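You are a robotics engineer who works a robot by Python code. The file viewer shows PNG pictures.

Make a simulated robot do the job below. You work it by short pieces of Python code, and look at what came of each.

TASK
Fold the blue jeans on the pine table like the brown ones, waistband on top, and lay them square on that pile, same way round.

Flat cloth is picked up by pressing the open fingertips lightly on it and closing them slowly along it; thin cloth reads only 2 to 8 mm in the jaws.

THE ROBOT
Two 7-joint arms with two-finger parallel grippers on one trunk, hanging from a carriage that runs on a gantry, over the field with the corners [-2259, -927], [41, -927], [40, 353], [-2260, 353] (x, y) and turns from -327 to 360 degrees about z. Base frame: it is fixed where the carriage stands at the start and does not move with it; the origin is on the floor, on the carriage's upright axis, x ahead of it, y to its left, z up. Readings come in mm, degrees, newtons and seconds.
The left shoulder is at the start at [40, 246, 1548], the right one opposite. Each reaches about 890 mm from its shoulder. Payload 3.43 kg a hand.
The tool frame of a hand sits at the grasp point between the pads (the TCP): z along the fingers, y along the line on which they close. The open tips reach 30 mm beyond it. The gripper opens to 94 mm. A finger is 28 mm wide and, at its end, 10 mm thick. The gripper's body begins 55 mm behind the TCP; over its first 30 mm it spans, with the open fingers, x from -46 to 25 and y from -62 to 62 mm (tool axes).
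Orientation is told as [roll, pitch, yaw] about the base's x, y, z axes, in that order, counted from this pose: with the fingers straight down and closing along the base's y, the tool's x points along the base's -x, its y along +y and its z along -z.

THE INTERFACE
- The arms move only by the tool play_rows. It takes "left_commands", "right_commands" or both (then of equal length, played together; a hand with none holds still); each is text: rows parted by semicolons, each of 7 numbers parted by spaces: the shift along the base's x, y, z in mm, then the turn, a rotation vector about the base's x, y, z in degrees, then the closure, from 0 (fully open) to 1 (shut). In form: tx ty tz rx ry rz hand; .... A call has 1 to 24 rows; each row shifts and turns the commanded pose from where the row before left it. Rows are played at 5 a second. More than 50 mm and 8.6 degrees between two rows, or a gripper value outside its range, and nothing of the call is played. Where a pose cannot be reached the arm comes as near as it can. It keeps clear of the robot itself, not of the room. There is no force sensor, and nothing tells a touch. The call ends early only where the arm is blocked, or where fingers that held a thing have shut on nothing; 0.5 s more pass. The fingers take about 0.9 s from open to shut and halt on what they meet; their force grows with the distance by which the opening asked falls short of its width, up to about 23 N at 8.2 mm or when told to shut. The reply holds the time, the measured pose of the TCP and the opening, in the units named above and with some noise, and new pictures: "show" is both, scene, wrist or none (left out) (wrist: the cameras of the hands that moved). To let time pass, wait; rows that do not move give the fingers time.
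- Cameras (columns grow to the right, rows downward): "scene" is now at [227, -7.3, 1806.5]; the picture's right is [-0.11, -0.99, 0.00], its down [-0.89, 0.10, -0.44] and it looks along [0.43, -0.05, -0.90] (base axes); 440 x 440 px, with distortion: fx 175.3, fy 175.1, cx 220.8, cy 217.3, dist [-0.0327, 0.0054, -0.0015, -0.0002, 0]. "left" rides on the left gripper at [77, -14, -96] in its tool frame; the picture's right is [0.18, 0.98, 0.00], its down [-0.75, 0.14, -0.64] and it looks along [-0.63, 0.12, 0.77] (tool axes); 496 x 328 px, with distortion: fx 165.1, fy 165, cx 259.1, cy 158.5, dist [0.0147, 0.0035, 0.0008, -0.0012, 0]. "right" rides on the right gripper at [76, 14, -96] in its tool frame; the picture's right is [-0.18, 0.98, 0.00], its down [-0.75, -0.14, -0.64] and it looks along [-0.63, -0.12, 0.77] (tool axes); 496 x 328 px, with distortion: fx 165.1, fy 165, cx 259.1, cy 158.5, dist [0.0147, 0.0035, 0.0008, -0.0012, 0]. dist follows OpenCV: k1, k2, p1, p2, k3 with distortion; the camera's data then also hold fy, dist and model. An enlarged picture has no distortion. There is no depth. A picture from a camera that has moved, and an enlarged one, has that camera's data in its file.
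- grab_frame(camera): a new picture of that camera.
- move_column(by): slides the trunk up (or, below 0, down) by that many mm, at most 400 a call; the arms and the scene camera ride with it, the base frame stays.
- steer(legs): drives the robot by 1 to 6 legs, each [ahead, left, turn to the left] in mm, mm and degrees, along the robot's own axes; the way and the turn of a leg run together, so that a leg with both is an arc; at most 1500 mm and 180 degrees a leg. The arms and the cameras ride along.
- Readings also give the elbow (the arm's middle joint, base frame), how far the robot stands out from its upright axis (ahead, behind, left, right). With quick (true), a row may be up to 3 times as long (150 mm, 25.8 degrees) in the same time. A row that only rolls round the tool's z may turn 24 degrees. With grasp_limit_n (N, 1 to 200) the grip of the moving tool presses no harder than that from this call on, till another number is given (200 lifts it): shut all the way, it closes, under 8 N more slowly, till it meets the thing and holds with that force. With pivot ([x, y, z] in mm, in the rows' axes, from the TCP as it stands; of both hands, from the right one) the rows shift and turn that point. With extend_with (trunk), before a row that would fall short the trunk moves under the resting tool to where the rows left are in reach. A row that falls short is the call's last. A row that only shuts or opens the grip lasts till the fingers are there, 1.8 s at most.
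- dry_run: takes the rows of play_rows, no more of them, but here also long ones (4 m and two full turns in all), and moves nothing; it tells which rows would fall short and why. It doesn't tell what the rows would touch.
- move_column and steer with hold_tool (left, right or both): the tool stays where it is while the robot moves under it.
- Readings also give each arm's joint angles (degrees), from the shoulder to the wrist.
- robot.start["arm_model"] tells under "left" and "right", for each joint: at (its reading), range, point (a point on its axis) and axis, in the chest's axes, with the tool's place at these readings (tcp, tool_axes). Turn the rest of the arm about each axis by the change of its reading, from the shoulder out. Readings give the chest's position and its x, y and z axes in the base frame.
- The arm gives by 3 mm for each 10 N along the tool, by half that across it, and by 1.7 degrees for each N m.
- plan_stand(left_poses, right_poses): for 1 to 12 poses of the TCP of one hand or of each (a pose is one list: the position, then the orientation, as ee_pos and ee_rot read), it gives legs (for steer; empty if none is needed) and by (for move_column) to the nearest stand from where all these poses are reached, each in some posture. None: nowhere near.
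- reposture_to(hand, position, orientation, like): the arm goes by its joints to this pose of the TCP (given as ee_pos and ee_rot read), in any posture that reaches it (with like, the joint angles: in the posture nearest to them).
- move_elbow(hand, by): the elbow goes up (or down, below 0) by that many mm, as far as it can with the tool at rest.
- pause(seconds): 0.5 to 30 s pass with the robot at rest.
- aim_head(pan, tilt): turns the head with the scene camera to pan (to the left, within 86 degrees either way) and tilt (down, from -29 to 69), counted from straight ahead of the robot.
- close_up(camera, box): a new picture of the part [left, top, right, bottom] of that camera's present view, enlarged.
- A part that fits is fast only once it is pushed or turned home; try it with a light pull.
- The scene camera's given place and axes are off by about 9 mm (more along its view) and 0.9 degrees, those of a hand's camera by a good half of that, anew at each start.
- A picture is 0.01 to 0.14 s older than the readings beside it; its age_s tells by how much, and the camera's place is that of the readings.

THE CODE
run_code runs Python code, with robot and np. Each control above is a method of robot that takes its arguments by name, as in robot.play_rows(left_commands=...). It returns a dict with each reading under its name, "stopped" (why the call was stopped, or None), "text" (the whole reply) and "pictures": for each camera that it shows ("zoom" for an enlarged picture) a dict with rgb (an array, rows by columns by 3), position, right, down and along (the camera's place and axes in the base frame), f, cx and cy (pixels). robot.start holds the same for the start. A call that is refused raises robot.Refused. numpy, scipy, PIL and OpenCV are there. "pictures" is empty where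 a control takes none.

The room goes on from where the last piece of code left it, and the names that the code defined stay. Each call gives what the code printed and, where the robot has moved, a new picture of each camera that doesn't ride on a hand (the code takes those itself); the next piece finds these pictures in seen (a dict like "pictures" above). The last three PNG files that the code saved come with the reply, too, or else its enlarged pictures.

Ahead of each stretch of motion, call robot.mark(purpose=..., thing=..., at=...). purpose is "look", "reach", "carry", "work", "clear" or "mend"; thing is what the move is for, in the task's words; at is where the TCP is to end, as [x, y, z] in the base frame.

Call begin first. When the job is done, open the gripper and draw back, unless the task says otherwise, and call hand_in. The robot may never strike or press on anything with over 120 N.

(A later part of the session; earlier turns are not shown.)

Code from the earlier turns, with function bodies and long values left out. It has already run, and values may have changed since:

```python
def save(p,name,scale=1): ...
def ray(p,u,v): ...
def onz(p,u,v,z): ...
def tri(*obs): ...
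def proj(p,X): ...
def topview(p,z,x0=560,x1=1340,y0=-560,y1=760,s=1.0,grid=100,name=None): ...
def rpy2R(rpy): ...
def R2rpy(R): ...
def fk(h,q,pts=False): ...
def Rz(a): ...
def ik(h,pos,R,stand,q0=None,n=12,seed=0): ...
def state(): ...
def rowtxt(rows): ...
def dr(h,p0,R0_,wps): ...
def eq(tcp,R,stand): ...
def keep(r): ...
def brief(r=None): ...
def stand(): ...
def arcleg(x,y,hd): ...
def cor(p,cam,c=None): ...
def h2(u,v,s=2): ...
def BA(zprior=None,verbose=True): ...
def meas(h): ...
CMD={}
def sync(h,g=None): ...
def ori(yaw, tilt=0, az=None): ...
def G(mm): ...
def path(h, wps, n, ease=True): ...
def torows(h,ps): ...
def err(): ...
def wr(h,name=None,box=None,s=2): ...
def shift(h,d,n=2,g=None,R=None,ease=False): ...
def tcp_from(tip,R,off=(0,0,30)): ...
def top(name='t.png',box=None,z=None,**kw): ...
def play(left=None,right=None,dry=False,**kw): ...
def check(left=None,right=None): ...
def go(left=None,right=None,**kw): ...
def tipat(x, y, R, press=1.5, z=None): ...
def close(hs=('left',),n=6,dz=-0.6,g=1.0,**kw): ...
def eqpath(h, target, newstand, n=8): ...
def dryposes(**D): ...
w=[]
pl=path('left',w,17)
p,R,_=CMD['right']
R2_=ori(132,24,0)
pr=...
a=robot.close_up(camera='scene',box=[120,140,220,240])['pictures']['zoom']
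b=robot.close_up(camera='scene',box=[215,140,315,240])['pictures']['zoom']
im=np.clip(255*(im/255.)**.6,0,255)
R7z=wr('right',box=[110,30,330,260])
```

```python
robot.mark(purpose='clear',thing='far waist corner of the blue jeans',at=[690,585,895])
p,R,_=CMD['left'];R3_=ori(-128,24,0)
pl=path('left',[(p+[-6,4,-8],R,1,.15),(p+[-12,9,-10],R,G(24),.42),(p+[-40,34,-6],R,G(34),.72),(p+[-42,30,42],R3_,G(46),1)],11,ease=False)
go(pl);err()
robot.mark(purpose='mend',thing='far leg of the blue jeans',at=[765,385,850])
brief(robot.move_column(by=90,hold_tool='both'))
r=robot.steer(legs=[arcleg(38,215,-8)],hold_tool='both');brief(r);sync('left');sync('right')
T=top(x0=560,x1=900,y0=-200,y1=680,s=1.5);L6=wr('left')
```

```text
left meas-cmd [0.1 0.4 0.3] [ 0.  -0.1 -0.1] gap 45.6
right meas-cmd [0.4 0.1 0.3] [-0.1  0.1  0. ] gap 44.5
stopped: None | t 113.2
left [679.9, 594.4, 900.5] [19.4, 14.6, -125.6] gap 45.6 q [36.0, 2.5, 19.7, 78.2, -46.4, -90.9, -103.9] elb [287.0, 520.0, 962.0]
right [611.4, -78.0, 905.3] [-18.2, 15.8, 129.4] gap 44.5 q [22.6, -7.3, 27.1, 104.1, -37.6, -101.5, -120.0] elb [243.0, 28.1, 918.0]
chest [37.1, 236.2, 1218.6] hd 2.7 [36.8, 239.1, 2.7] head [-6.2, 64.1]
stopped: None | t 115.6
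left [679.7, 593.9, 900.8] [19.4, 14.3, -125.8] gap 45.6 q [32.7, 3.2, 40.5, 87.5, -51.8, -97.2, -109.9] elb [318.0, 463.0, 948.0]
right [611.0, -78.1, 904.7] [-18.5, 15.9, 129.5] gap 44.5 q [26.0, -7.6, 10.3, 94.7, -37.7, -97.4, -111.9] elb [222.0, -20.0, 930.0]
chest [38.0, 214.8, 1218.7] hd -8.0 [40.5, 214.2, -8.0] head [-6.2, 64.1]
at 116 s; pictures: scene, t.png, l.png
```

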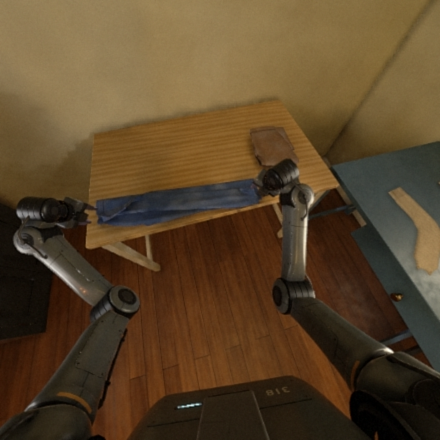

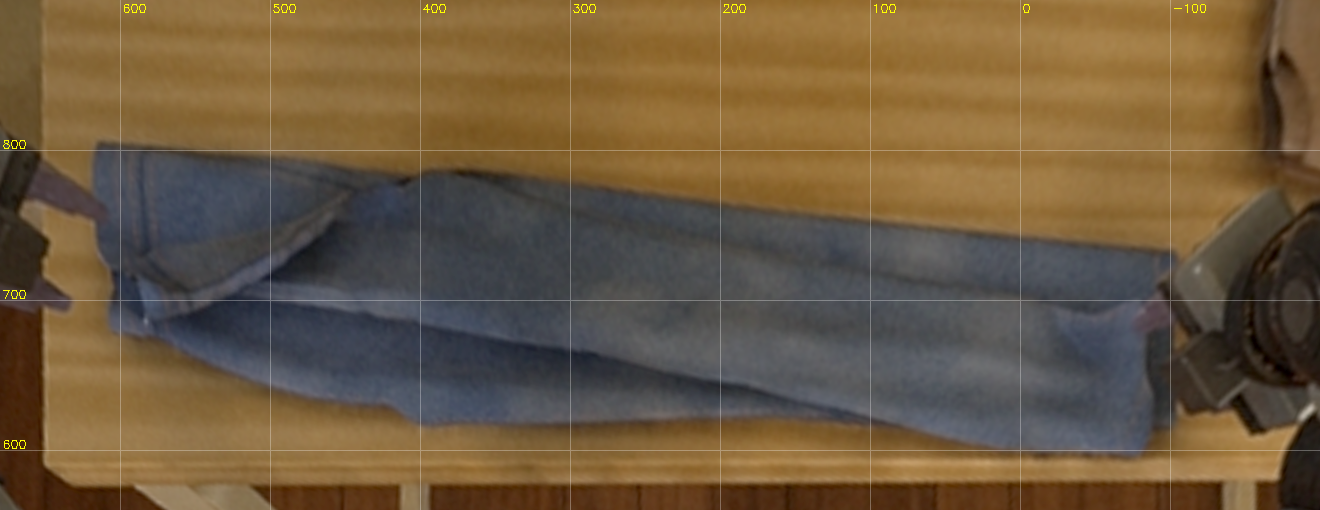

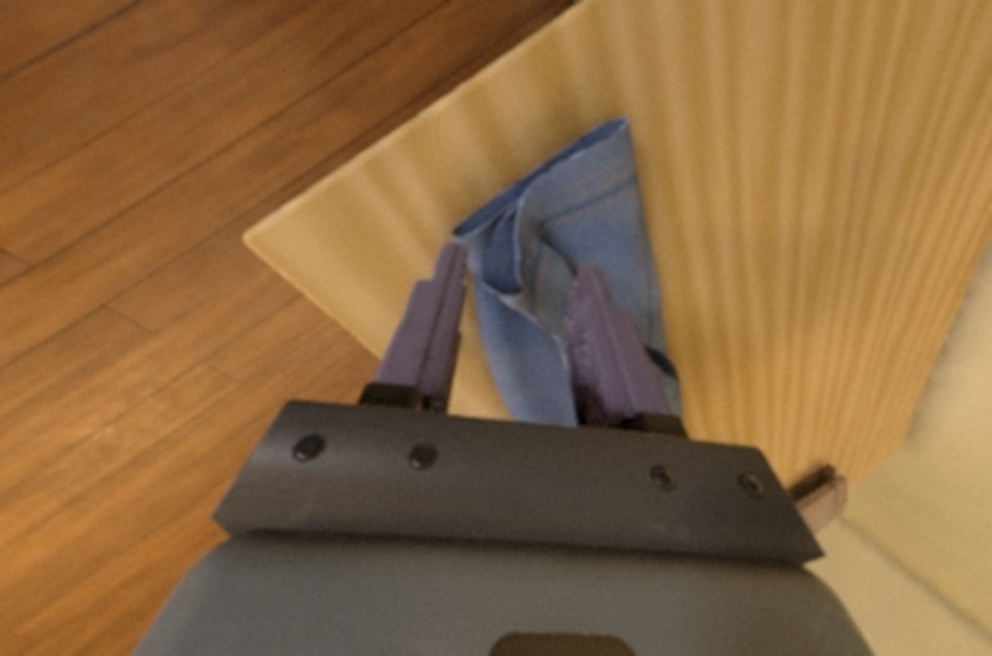

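```python
Ra=ori(-90,6,0);Rb=ori(90,7,0)
pl=path('left',[(tcp_from([715,500,885],ori(-108,15,0)),ori(-108,15,0),G(50)),(tcp_from([748,400,868],Ra),Ra,G(56))],12)
pr=path('right',[(tcp_from([672,-62,850],Rb),Rb,G(50))],12)
go(pl,pr);brief();err()
L8=wr('left',box=[140,40,380,200]);R8=wr('right',box=[140,40,380,200])
```

```text
stopped: None | t 118.8
left [745.4, 399.7, 898.1] [5.9, 0.1, -90.1] gap 56.9 q [46.5, 1.7, 8.3, 61.1, -23.5, -102.5, -66.6] elb [378.0, 430.0, 1008.0]
right [668.0, -62.0, 880.1] [-7.1, 0.1, 90.1] gap 50.3 q [41.9, -4.3, 0.3, 65.8, -15.0, -101.0, -81.1] elb [293.0, -44.0, 988.0]
chest [38.3, 214.6, 1218.7] hd -8.0 [40.6, 214.1, -8.0] head [-6.2, 64.1]
left meas-cmd [ 0.5 -0.3  0.3] [ 0.1  0.1 -0.1] gap 56.9
right meas-cmd [-0.3  0.   0.3] [-0.1 -0.1  0.1] gap 50.3
at 119 s; pictures: scene, l.png, r.png
```

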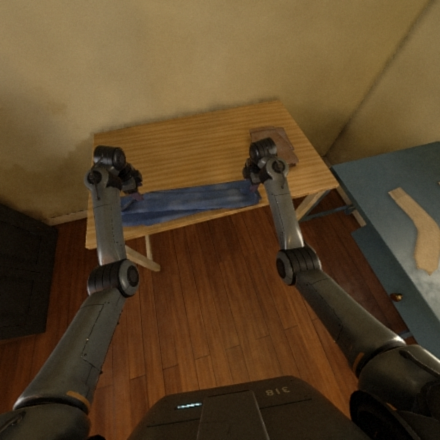

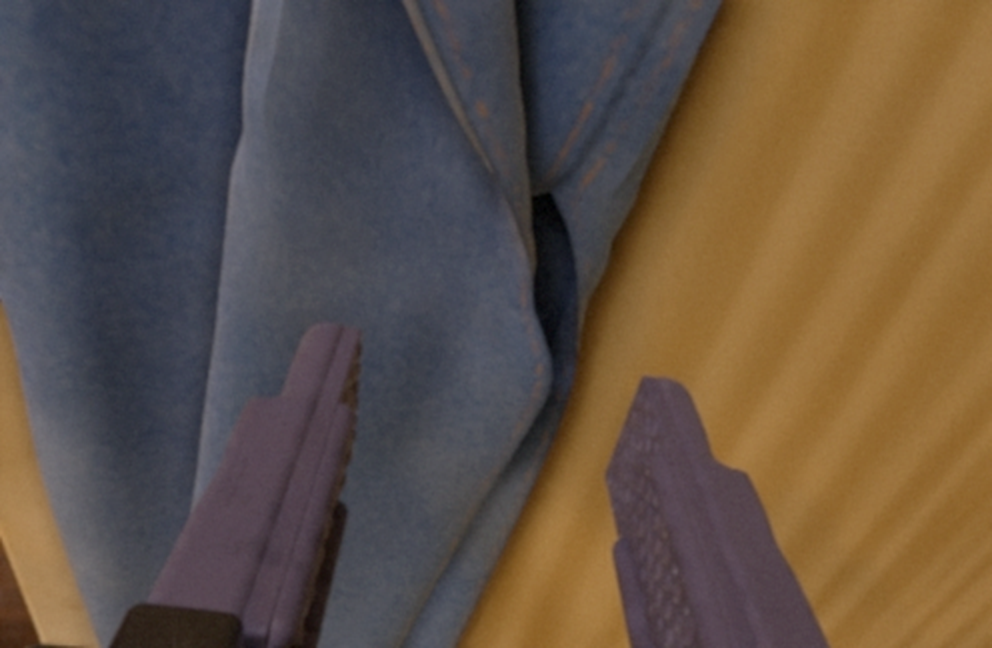

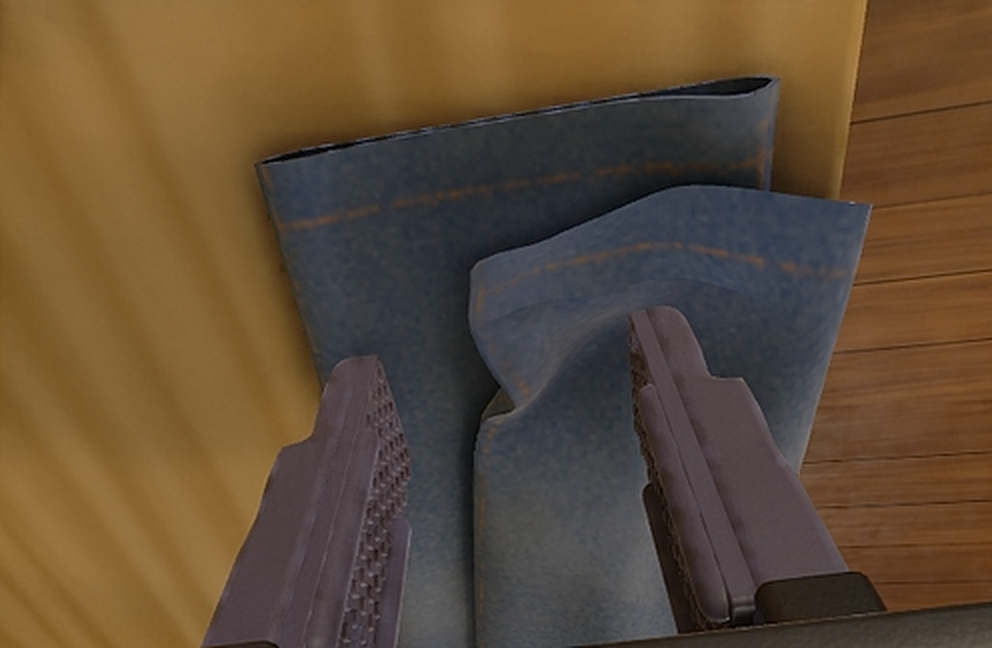

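```python
a_,b_=cor(a,'scene'),cor(b,'scene')
print('hem corner',tri((R8,*h2(474,266)),(R7z,*h2(558,176)),(b_,1555/2-440,160/2+90)))
print('kink',tri((R8,*h2(515,412)),(R7z,*h2(525,250)),(b_,1495/2-440,188/2+90)))
print('top inner corner',tri((R8,*h2(872,205)),(b_,1615/2-440,342/2+90)))
print('low outer corner',tri((R8,*h2(779,78)),(R7z,*h2(733,214)),(b_,1643/2-440,310/2+90)))
print('low inner corner',tri((R8,*h2(256,164)),(R7z,*h2(508,30)),(b_,1582/2-440,103/2+90)))
print('hip',tri((L8,*h2(552,378)),(a_,525/2,67/2+90)))
for z in (815,825): print(z,'R edge',onz(R8,*h2(474,500),z).round(),onz(R8,*h2(474,640),z).round(),'L edge',onz(L8,*h2(552,378),z).round(),onz(L8,*h2(470,520),z).round(),onz(L8,*h2(405,645),z).round(),'crease',onz(L8,*h2(215,350),z).round())
print('near leg inner',onz(L8,*h2(578,380),809).round(),onz(L8,*h2(520,520),809).round(),onz(L8,*h2(462,640),809).round(),'crotch',onz(L8,*h2(545,193),820).round())
```

```text
hem corner (array([678.1, -75.4, 828.1]), [1.1, 5.6, 5.9])
kink (array([670.8, -41.7, 831.6]), [4.3, 2.7, 1.6])
top inner corner (array([592.5, -77.6, 821.7]), [2.1, 2.1])
low outer corner (array([ 610.9, -101.9,  811.7]), [1.9, 3.0, 1.2])
low inner corner (array([ 725.5, -103.6,  814.4]), [2.2, 3.5, 1.4])
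hip (array([778.1, 377.4, 824.9]), [2.1, 2.1])
815 R edge [697.   6. 815.] [712.  81. 815.] L edge [780. 373. 815.] [764. 311. 815.] [748. 235. 815.] crease [681. 371. 815.]
825 R edge [694.  -3. 825.] [708.  67. 825.] L edge [776. 379. 825.] [762. 320. 825.] [747. 249. 825.] crease [684. 377. 825.]
near leg inner [790. 370. 809.] [784. 307. 809.] [774. 231. 809.] crotch [763. 428. 820.]
at 119 s; pictures: none, as the robot has not moved
```

```python
Ra=ori(-90-10,8,-10);Rb=ori(90-4,8,-4)
# tip midpoint; inner finger is 3.5 mm lower than this
TL=np.array([752,356,811.5]);TR=np.array([671,-56,810.])
pl=path('left',[(tcp_from(TL+[0,0,28],Ra),Ra,G(52),.6),(tcp_from(TL,Ra),Ra,G(52),1)],8)
pr=path('right',[(tcp_from(TR+[0,0,22],Rb),Rb,G(52),.6),(tcp_from(TR,Rb),Rb,G(52),1)],8)
go(pl,pr);err()
L8=wr('left',box=[170,70,350,190]);R8=wr('right',box=[170,70,350,190])
```

```text
left meas-cmd [ 0.7 -0.8  1.6] [-0.1  0.1  0.1] gap 50.7
right meas-cmd [ 0.5 -1.   1. ] [ 0.1 -0.  -0. ] gap 50.3
at 121 s; pictures: scene, l.png, r.png
```

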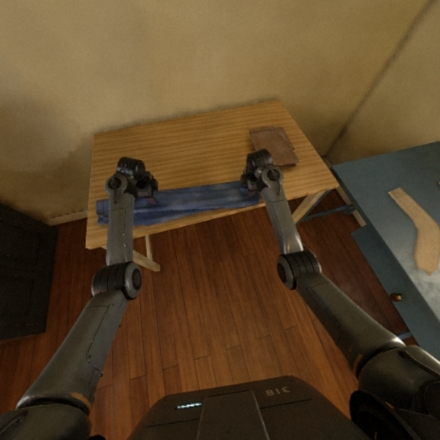

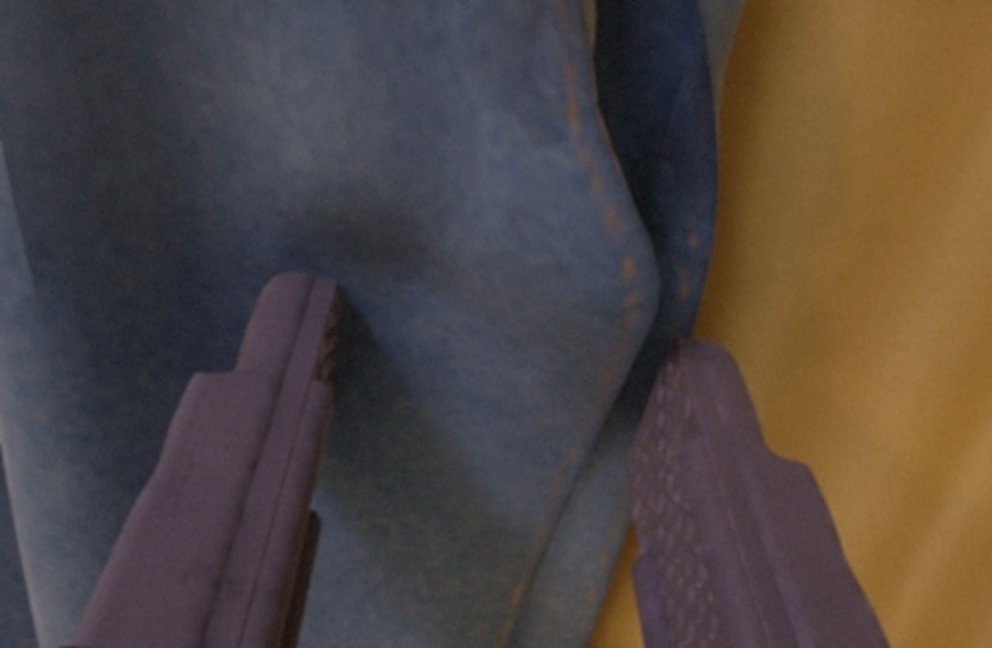

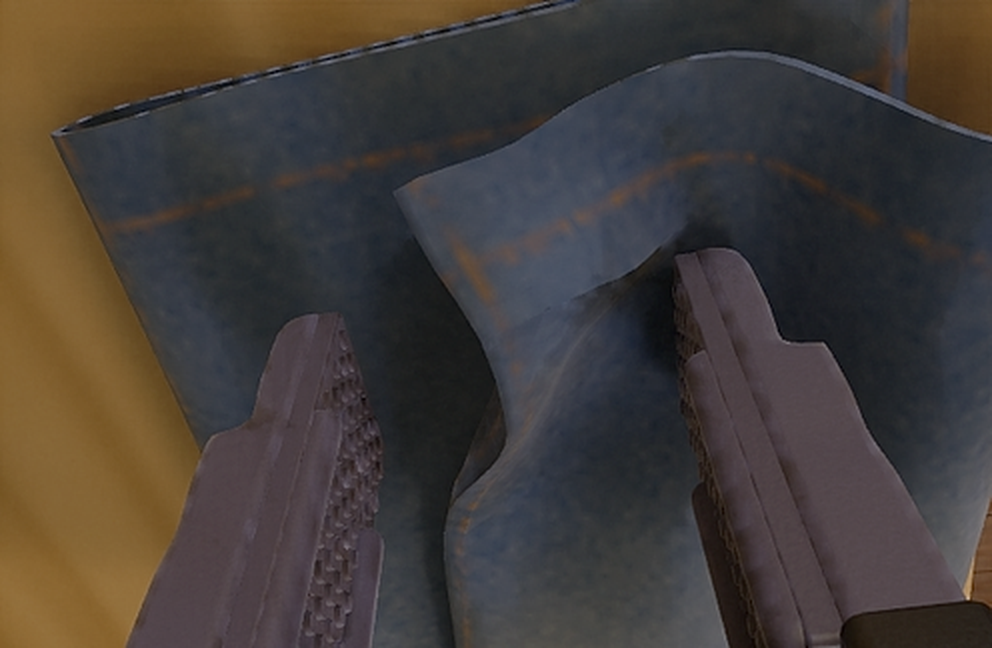

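```python
def closepath(h,d,n=10):
    ps=shift(h,d,n=n,g=1.0);return ps+[ps[-1]]
dL=-Ra[:,1]*21+[0,0,1.0];dR=Rb[:,1]*21+[0,0,1.0];print(dL,dR)
play(closepath('left',dL),closepath('right',dR));err()
L8=wr('left',box=[170,70,350,190]);R8=wr('right',box=[170,70,350,190])
```

```text
[-20.4796971    3.61112316  -1.92263512] [-20.74497234   1.45062978  -1.92263512]
left meas-cmd [ 3.8 -0.   2.9] [-0.2 -0.4 -0.1] gap 7.8
right meas-cmd [ 0.9 -1.   1.6] [-0.  -0.3 -0.1] gap 3.1
at 123 s; pictures: scene, l.png, r.png
```

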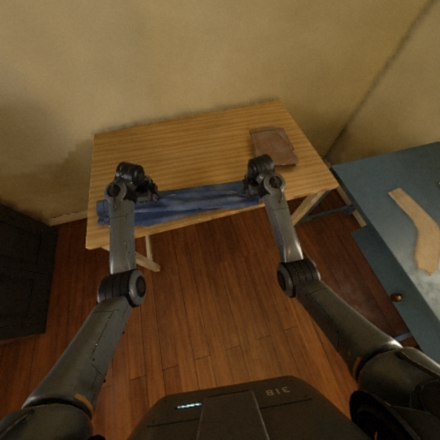

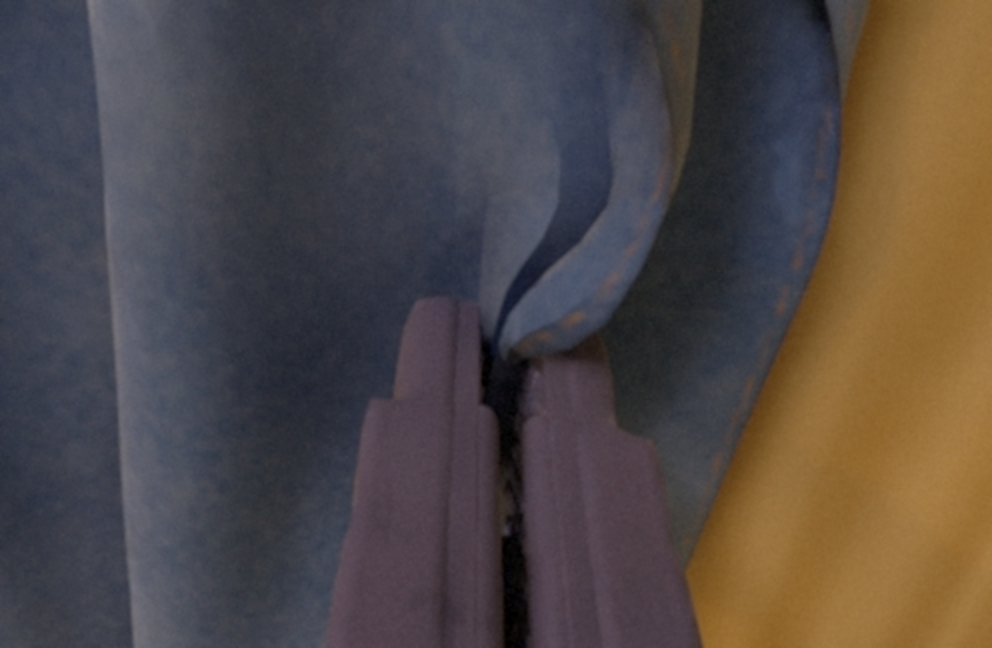

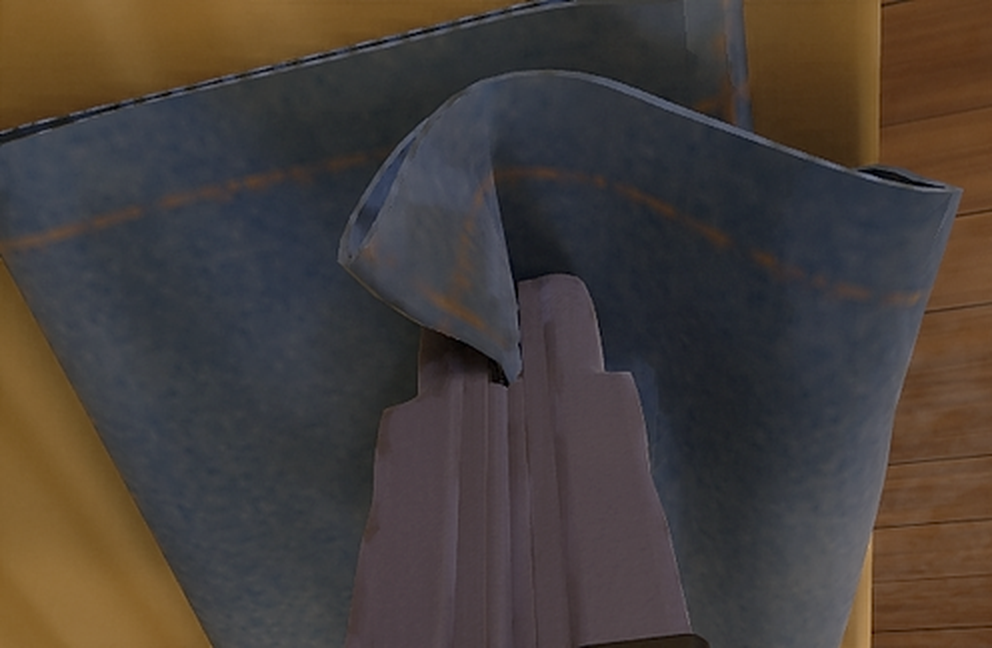

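```python
robot.mark(purpose='work',thing='far leg of the blue jeans',at=[770,360,956])
def W(tip,R,g=1,t=None): return (tcp_from(tip,R),R,g) if t is None else (tcp_from(tip,R),R,g,t)
pl=path('left',[W([740,359,850],ori(-98,12,-8),1,.33),W([765,359,905],ori(-96,22,-6),1,.7),W([785,359,928],ori(-95,30,-5),1,1)],13)
pr=path('right',[W([662,-55,848],ori(86,12,-4),1,.33),W([705,-55,895],ori(85,22,-5),1,.7),W([742,-55,905],ori(85,30,-5),1,1)],13)
go(pl,pr);err()
T=top(x0=560,x1=1000,y0=-200,y1=680,s=1.3);L8=wr('left');R8=wr('right')
```

```text
left meas-cmd [ 0.7 -0.1  0.1] [-0.3  0.1  0.2] gap 6.2
right meas-cmd [-1.  -0.8  0.4] [-0.1  0.2 -0.1] gap 2.7
at 128 s; pictures: scene, t.png, l.png, r.png
```

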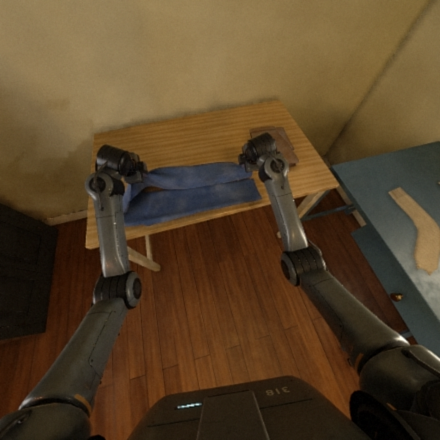

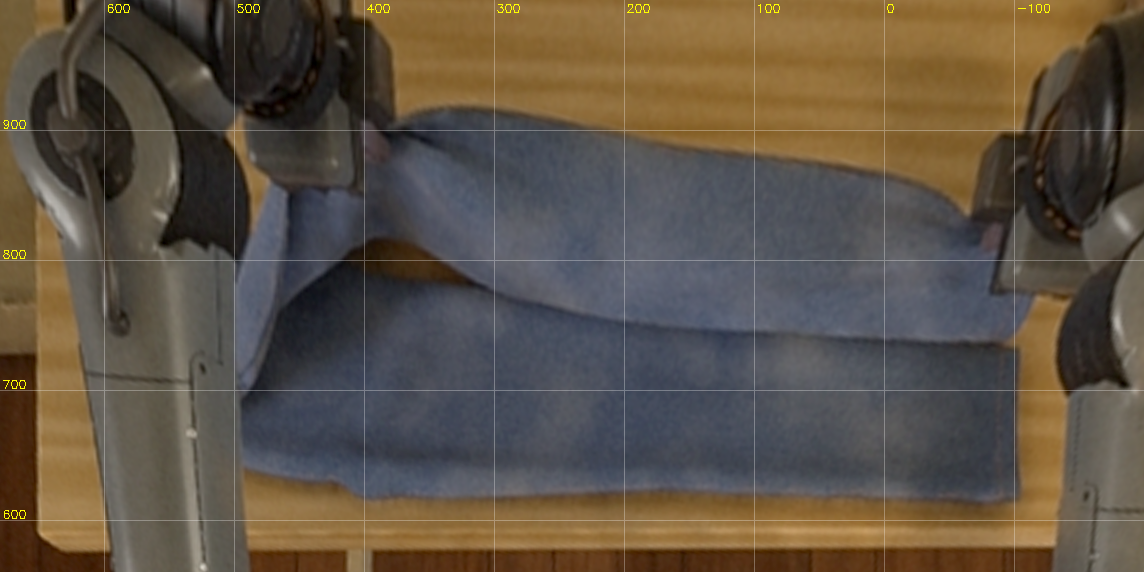

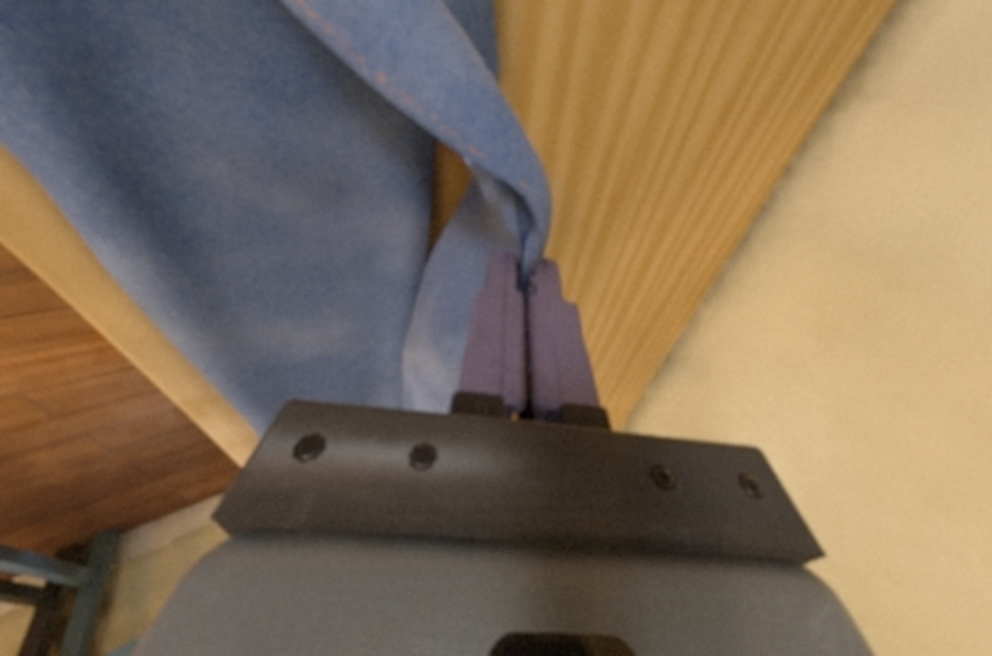

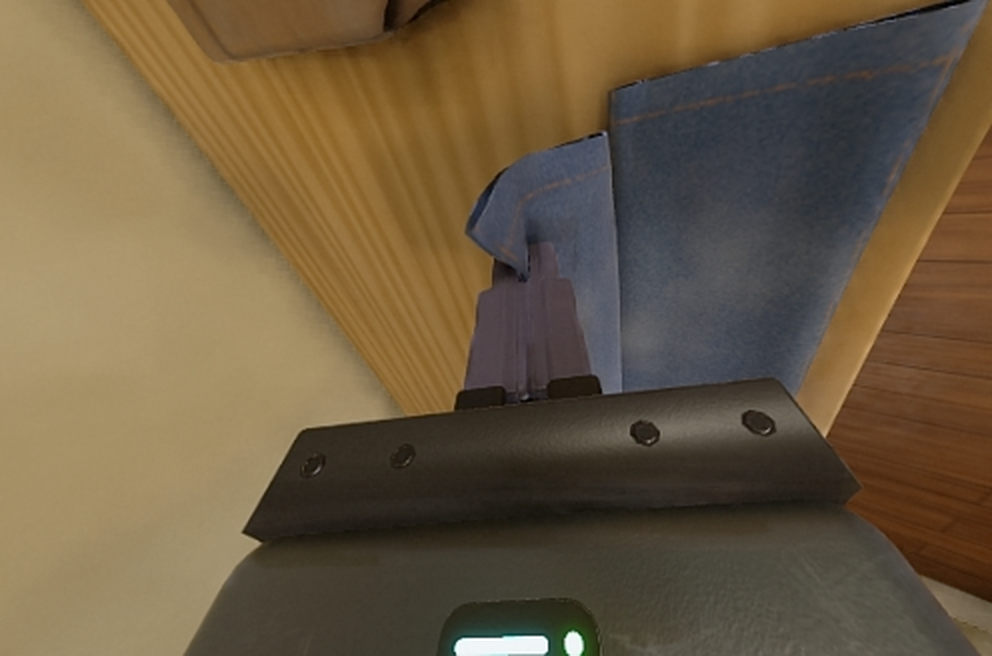

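```python
Z1=cor(robot.close_up(camera='scene',box=[190,135,270,215])['pictures']['zoom'],'scene')
q=dict(Z1);q['rgb']=255*(Z1['rgb']/255.)**.6;save(q,'s.png',2)
Z2=cor(robot.close_up(camera='scene',box=[110,145,190,225])['pictures']['zoom'],'scene')
q=dict(Z2);q['rgb']=255*(Z2['rgb']/255.)**.6;save(q,'s2.png',2)
for z in (805,820,835,850): print(z,onz(R8,*h2(606,131),z).round(),onz(R8,*h2(622,385),z).round(),onz(L8,*h2(403,370),z).round(),onz(L8,*h2(430,258),z).round(),onz(L8,*h2(472,180),z).round())
print(onz(R8,*h2(611,92),811).round())
```

```text
805 [736. -82. 805.] [744. 141. 805.] [748. 170. 805.] [784. 293. 805.] [819. 351. 805.]
820 [731. -85. 820.] [738. 121. 820.] [746. 188. 820.] [779. 303. 820.] [812. 357. 820.]
835 [726. -88. 835.] [732. 102. 835.] [744. 207. 835.] [775. 313. 835.] [805. 363. 835.]
850 [720. -91. 850.] [726.  82. 850.] [742. 225. 850.] [771. 323. 850.] [799. 369. 850.]
[ 730. -100.  811.]
at 128 s; pictures: s.png, s2.png
```

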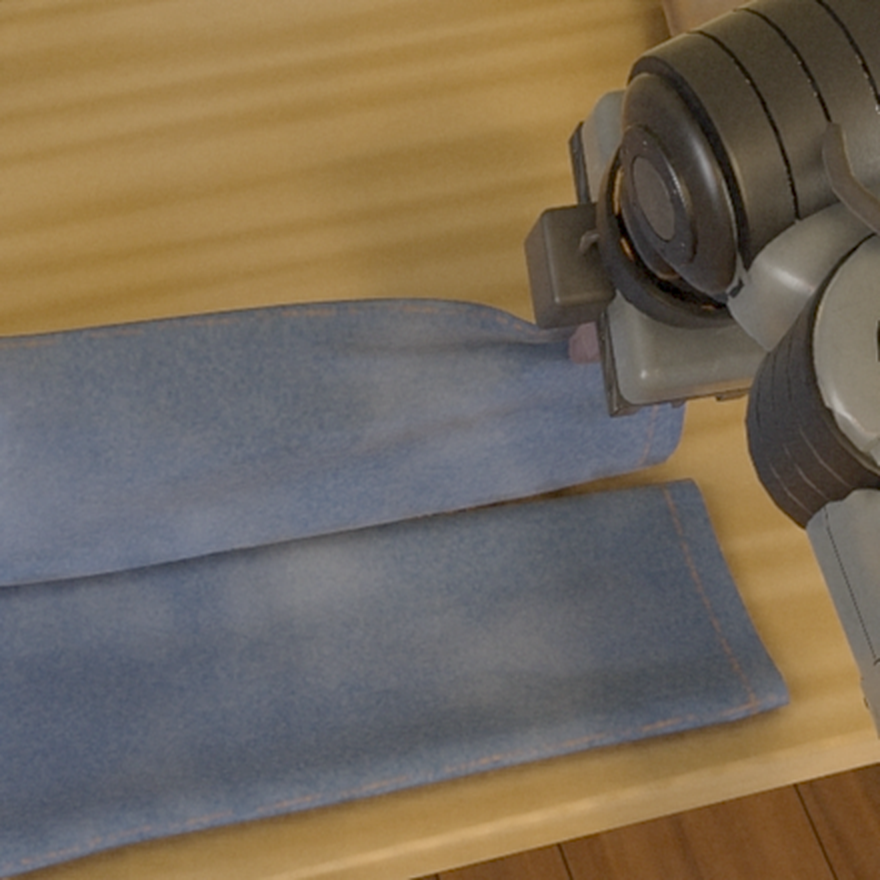

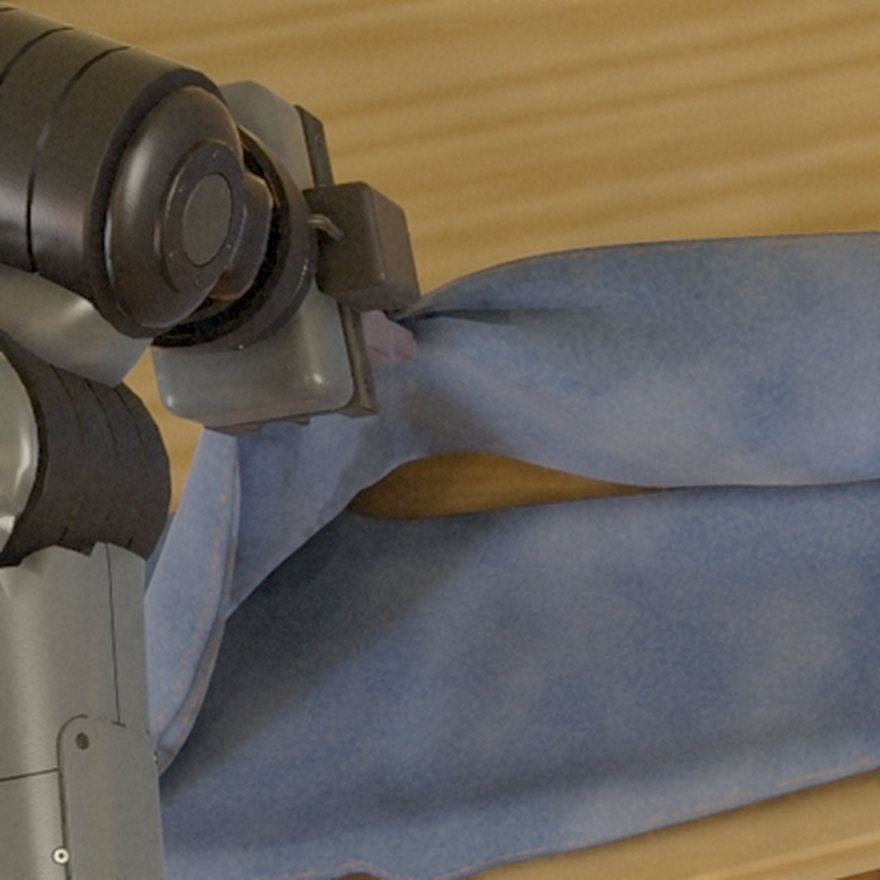

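```python
print(tri((R8,*h2(606,131)),(Z1,*h2(665,462))))
pl=path('left',[W([803,356,922],ori(-94,40,-4),1,.22),W([798,354,908],ori(-94,42,-4),1,.42),W([760,352,908],ori(-93,42,-3),1,.72),W([722,350,892],ori(-92,42,-2),1,1)],13)
pr=path('right',[W([762,-59,897],ori(86,40,-4),1,.22),W([757,-61,879],ori(86,42,-4),1,.42),W([724,-63,877],ori(87,42,-3),1,.72),W([692,-66,864],ori(88,42,-2),1,1)],13)
go(pl,pr);err()
T=top(x0=560,x1=1000,y0=-200,y1=680,s=1.3);L8=wr('left');R8=wr('right')
```

```text
(array([726.8, -86.9, 833.5]), [0.6, 0.6])
left meas-cmd [ 0.7 -0.1 -0.2] [-0.2  0.   0.1] gap 6.2
right meas-cmd [-0.8 -0.7 -0.3] [ 0.   0.2 -0. ] gap 2.7
at 132 s; pictures: scene, t.png, l.png, r.png
```

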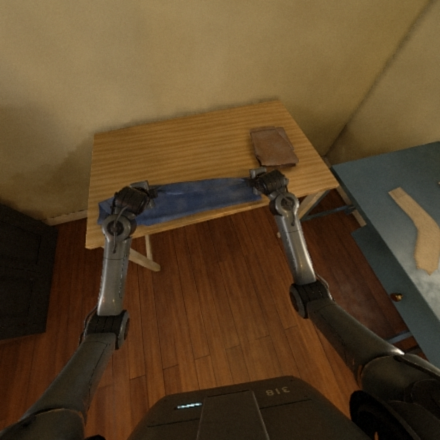

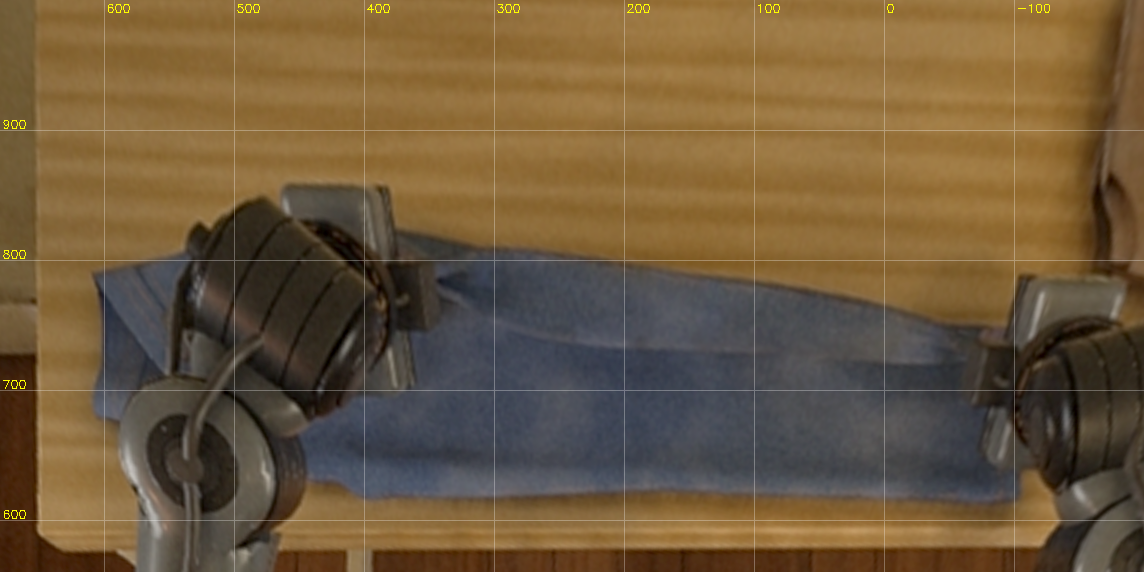

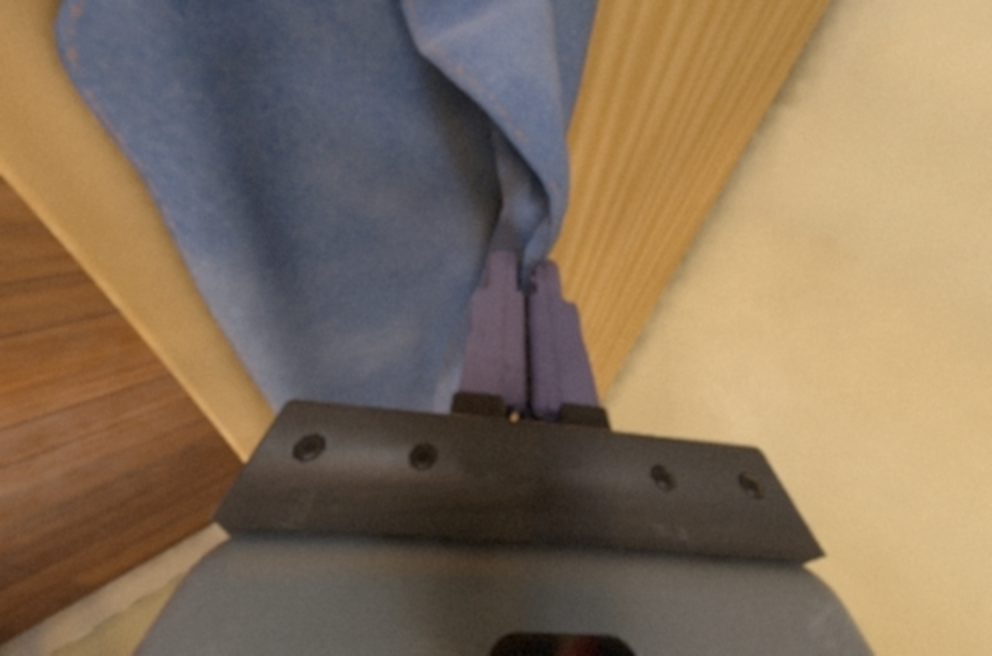

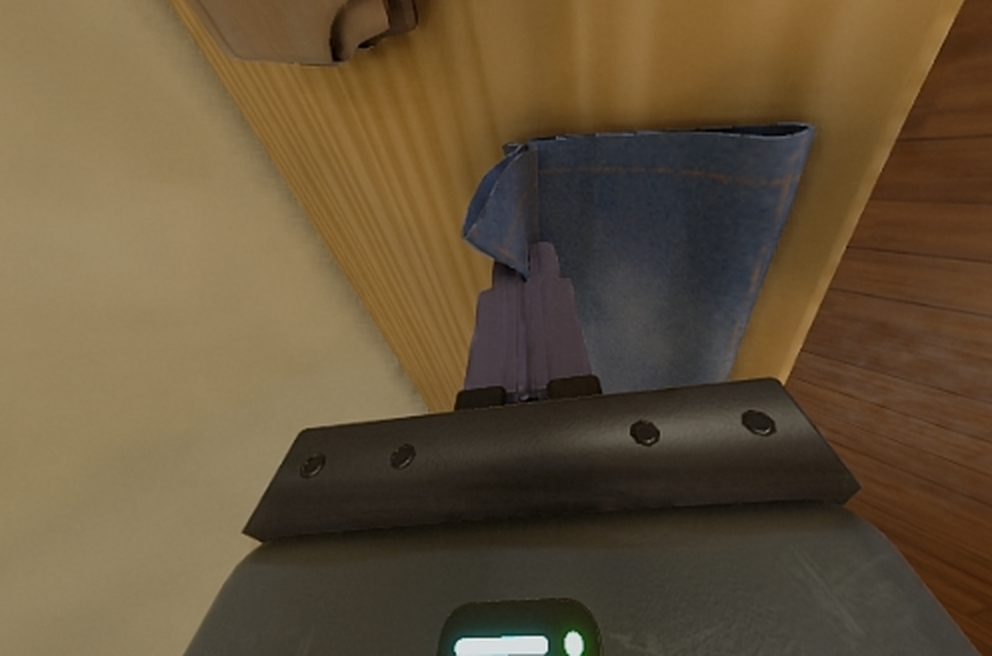

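```python
robot.mark(purpose='work',thing='far leg of the blue jeans',at=[642,349,848])
pl=path('left',[W([682,349,872],ori(-91,44,-1),1,.45),W([662,349,845],ori(-90,46,0),1,.75),W([664,349,826],ori(-90,46,0),1,1)],10)
pr=path('right',[W([660,-68,852],ori(89,44,-1),1,.45),W([647,-69,836],ori(90,46,0),1,.75),W([650,-69,822],ori(90,46,0),1,1)],10)
go(pl,pr);err()
T=top(x0=560,x1=1000,y0=-200,y1=680,s=1.3);L8=wr('left');R8=wr('right')
```

```text
left meas-cmd [0.7 0.6 0.6] [ 0.   0.1 -0.1] gap 6.2
right meas-cmd [-0.8 -1.   0.3] [ 0.2  0.2 -0.2] gap 2.7
at 134 s; pictures: scene, t.png, l.png, r.png
```

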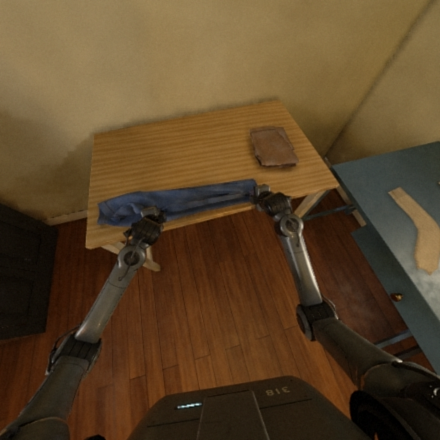

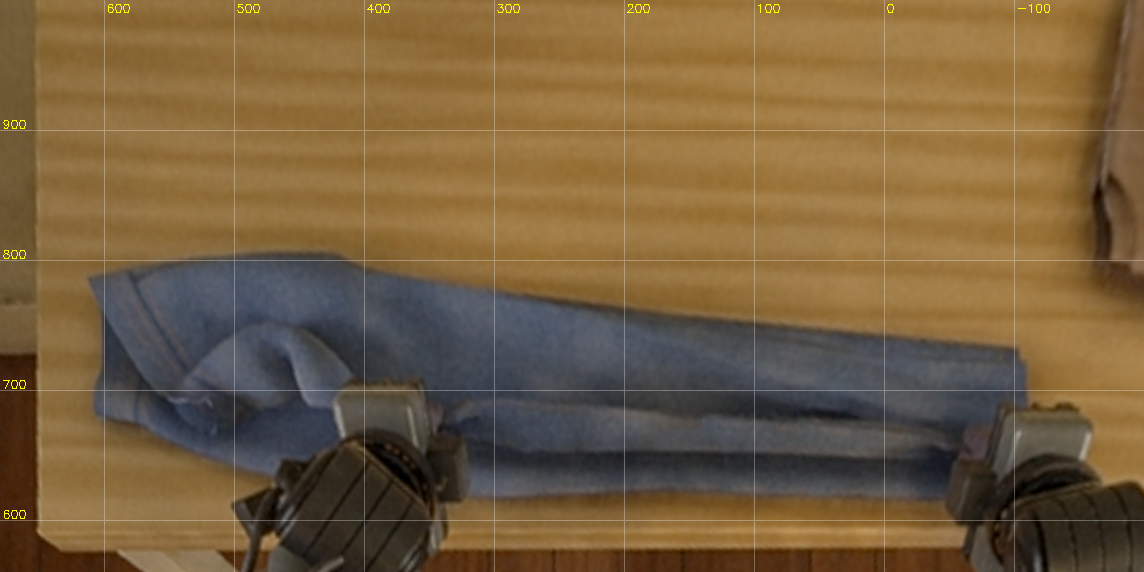

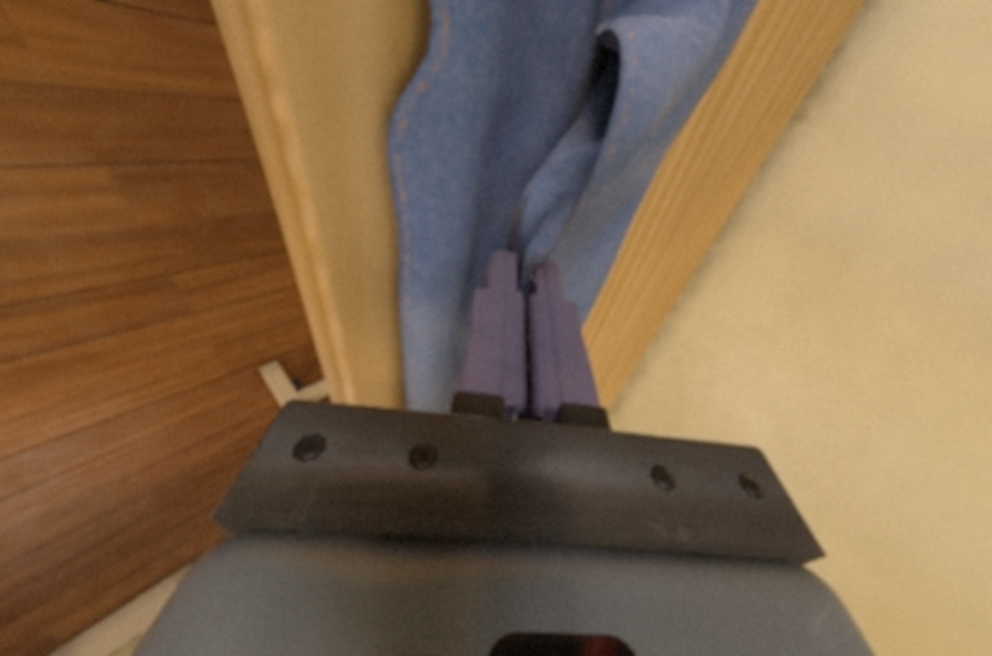

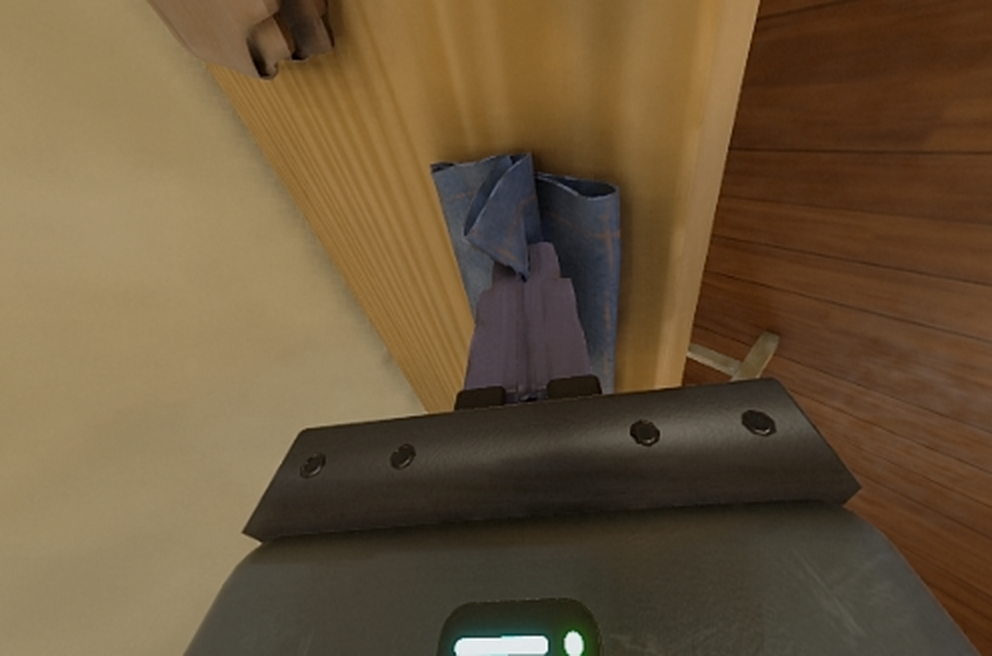

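```python
robot.mark(purpose='clear',thing='far leg of the blue jeans',at=[590,380,900])
def wipe(h,up):
    p,R,_=CMD[h]
    return path(h,[(p+[0,0,2],R,G(12),.12),(p+[-2,0,4],R,G(20),.36),(p+[-28,0,4],R,G(20),.58),(p+[-52,0,8],R,G(22),.76),(p+up,R,G(34),1)],12,ease=False)
go(wipe('left',[-62,10,52]),wipe('right',[-62,-25,52]));err()
T=top(x0=560,x1=900,y0=-200,y1=680,s=1.5);L8=wr('left');R8=wr('right')
```

```text
left meas-cmd [1.2 0.9 0.3] [-0.1 -0.1 -0.1] gap 33.9
right meas-cmd [-0.6 -0.9 -0.2] [ 0.2  0.1 -0.2] gap 33.9
at 137 s; pictures: scene, t.png, l.png, r.png
```

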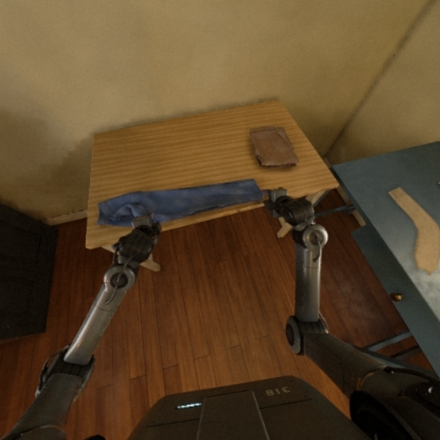

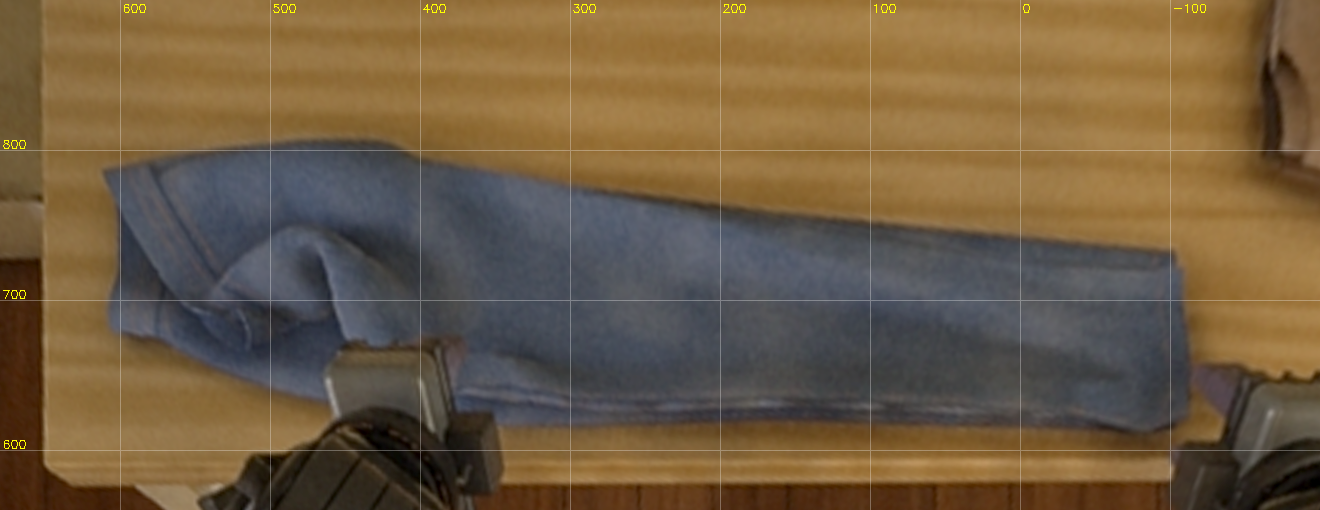

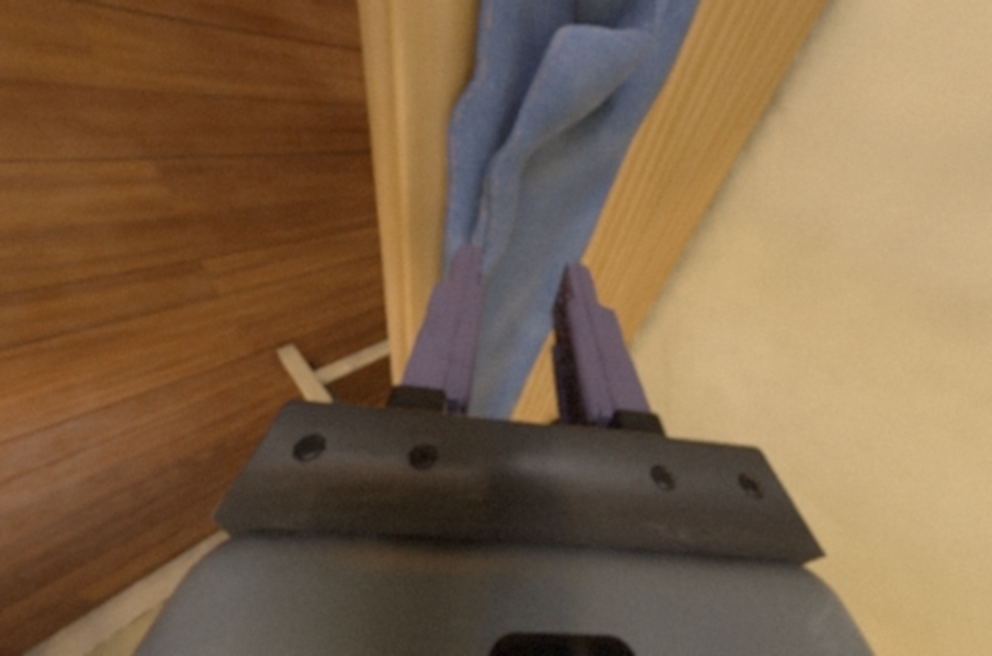

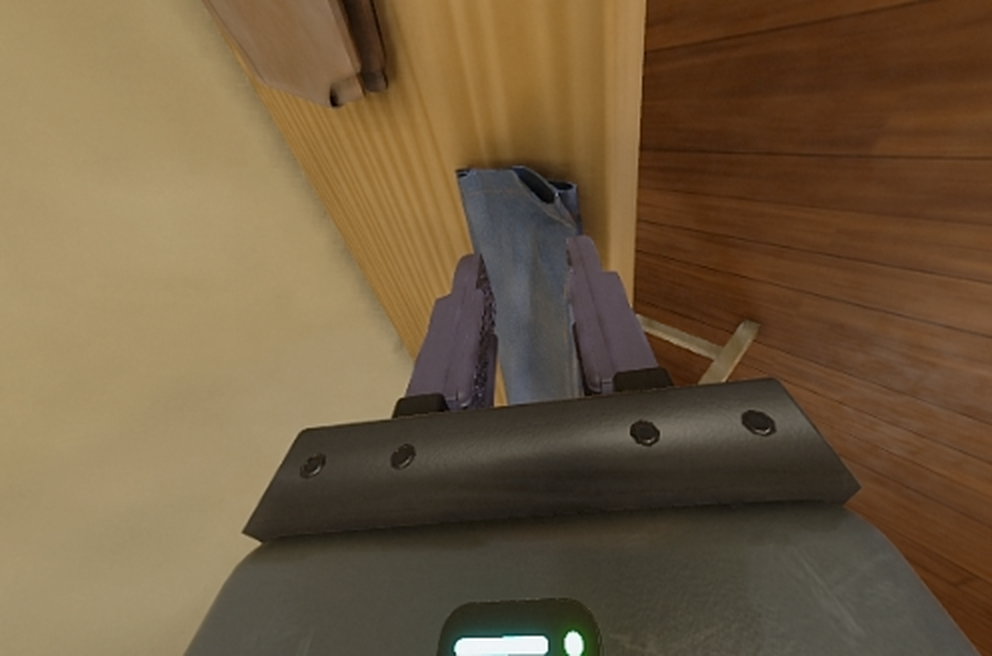

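```python
def sz(box,name='s.png',g=.6):
    Z=cor(robot.close_up(camera='scene',box=box)['pictures']['zoom'],'scene')
    q=dict(Z);q['rgb']=255*(np.asarray(Z['rgb'])/255.)**g;save(q,name,2);return Z
Z2=sz([92,175,165,248])
```

```text
at 137 s; pictures: s.png
```

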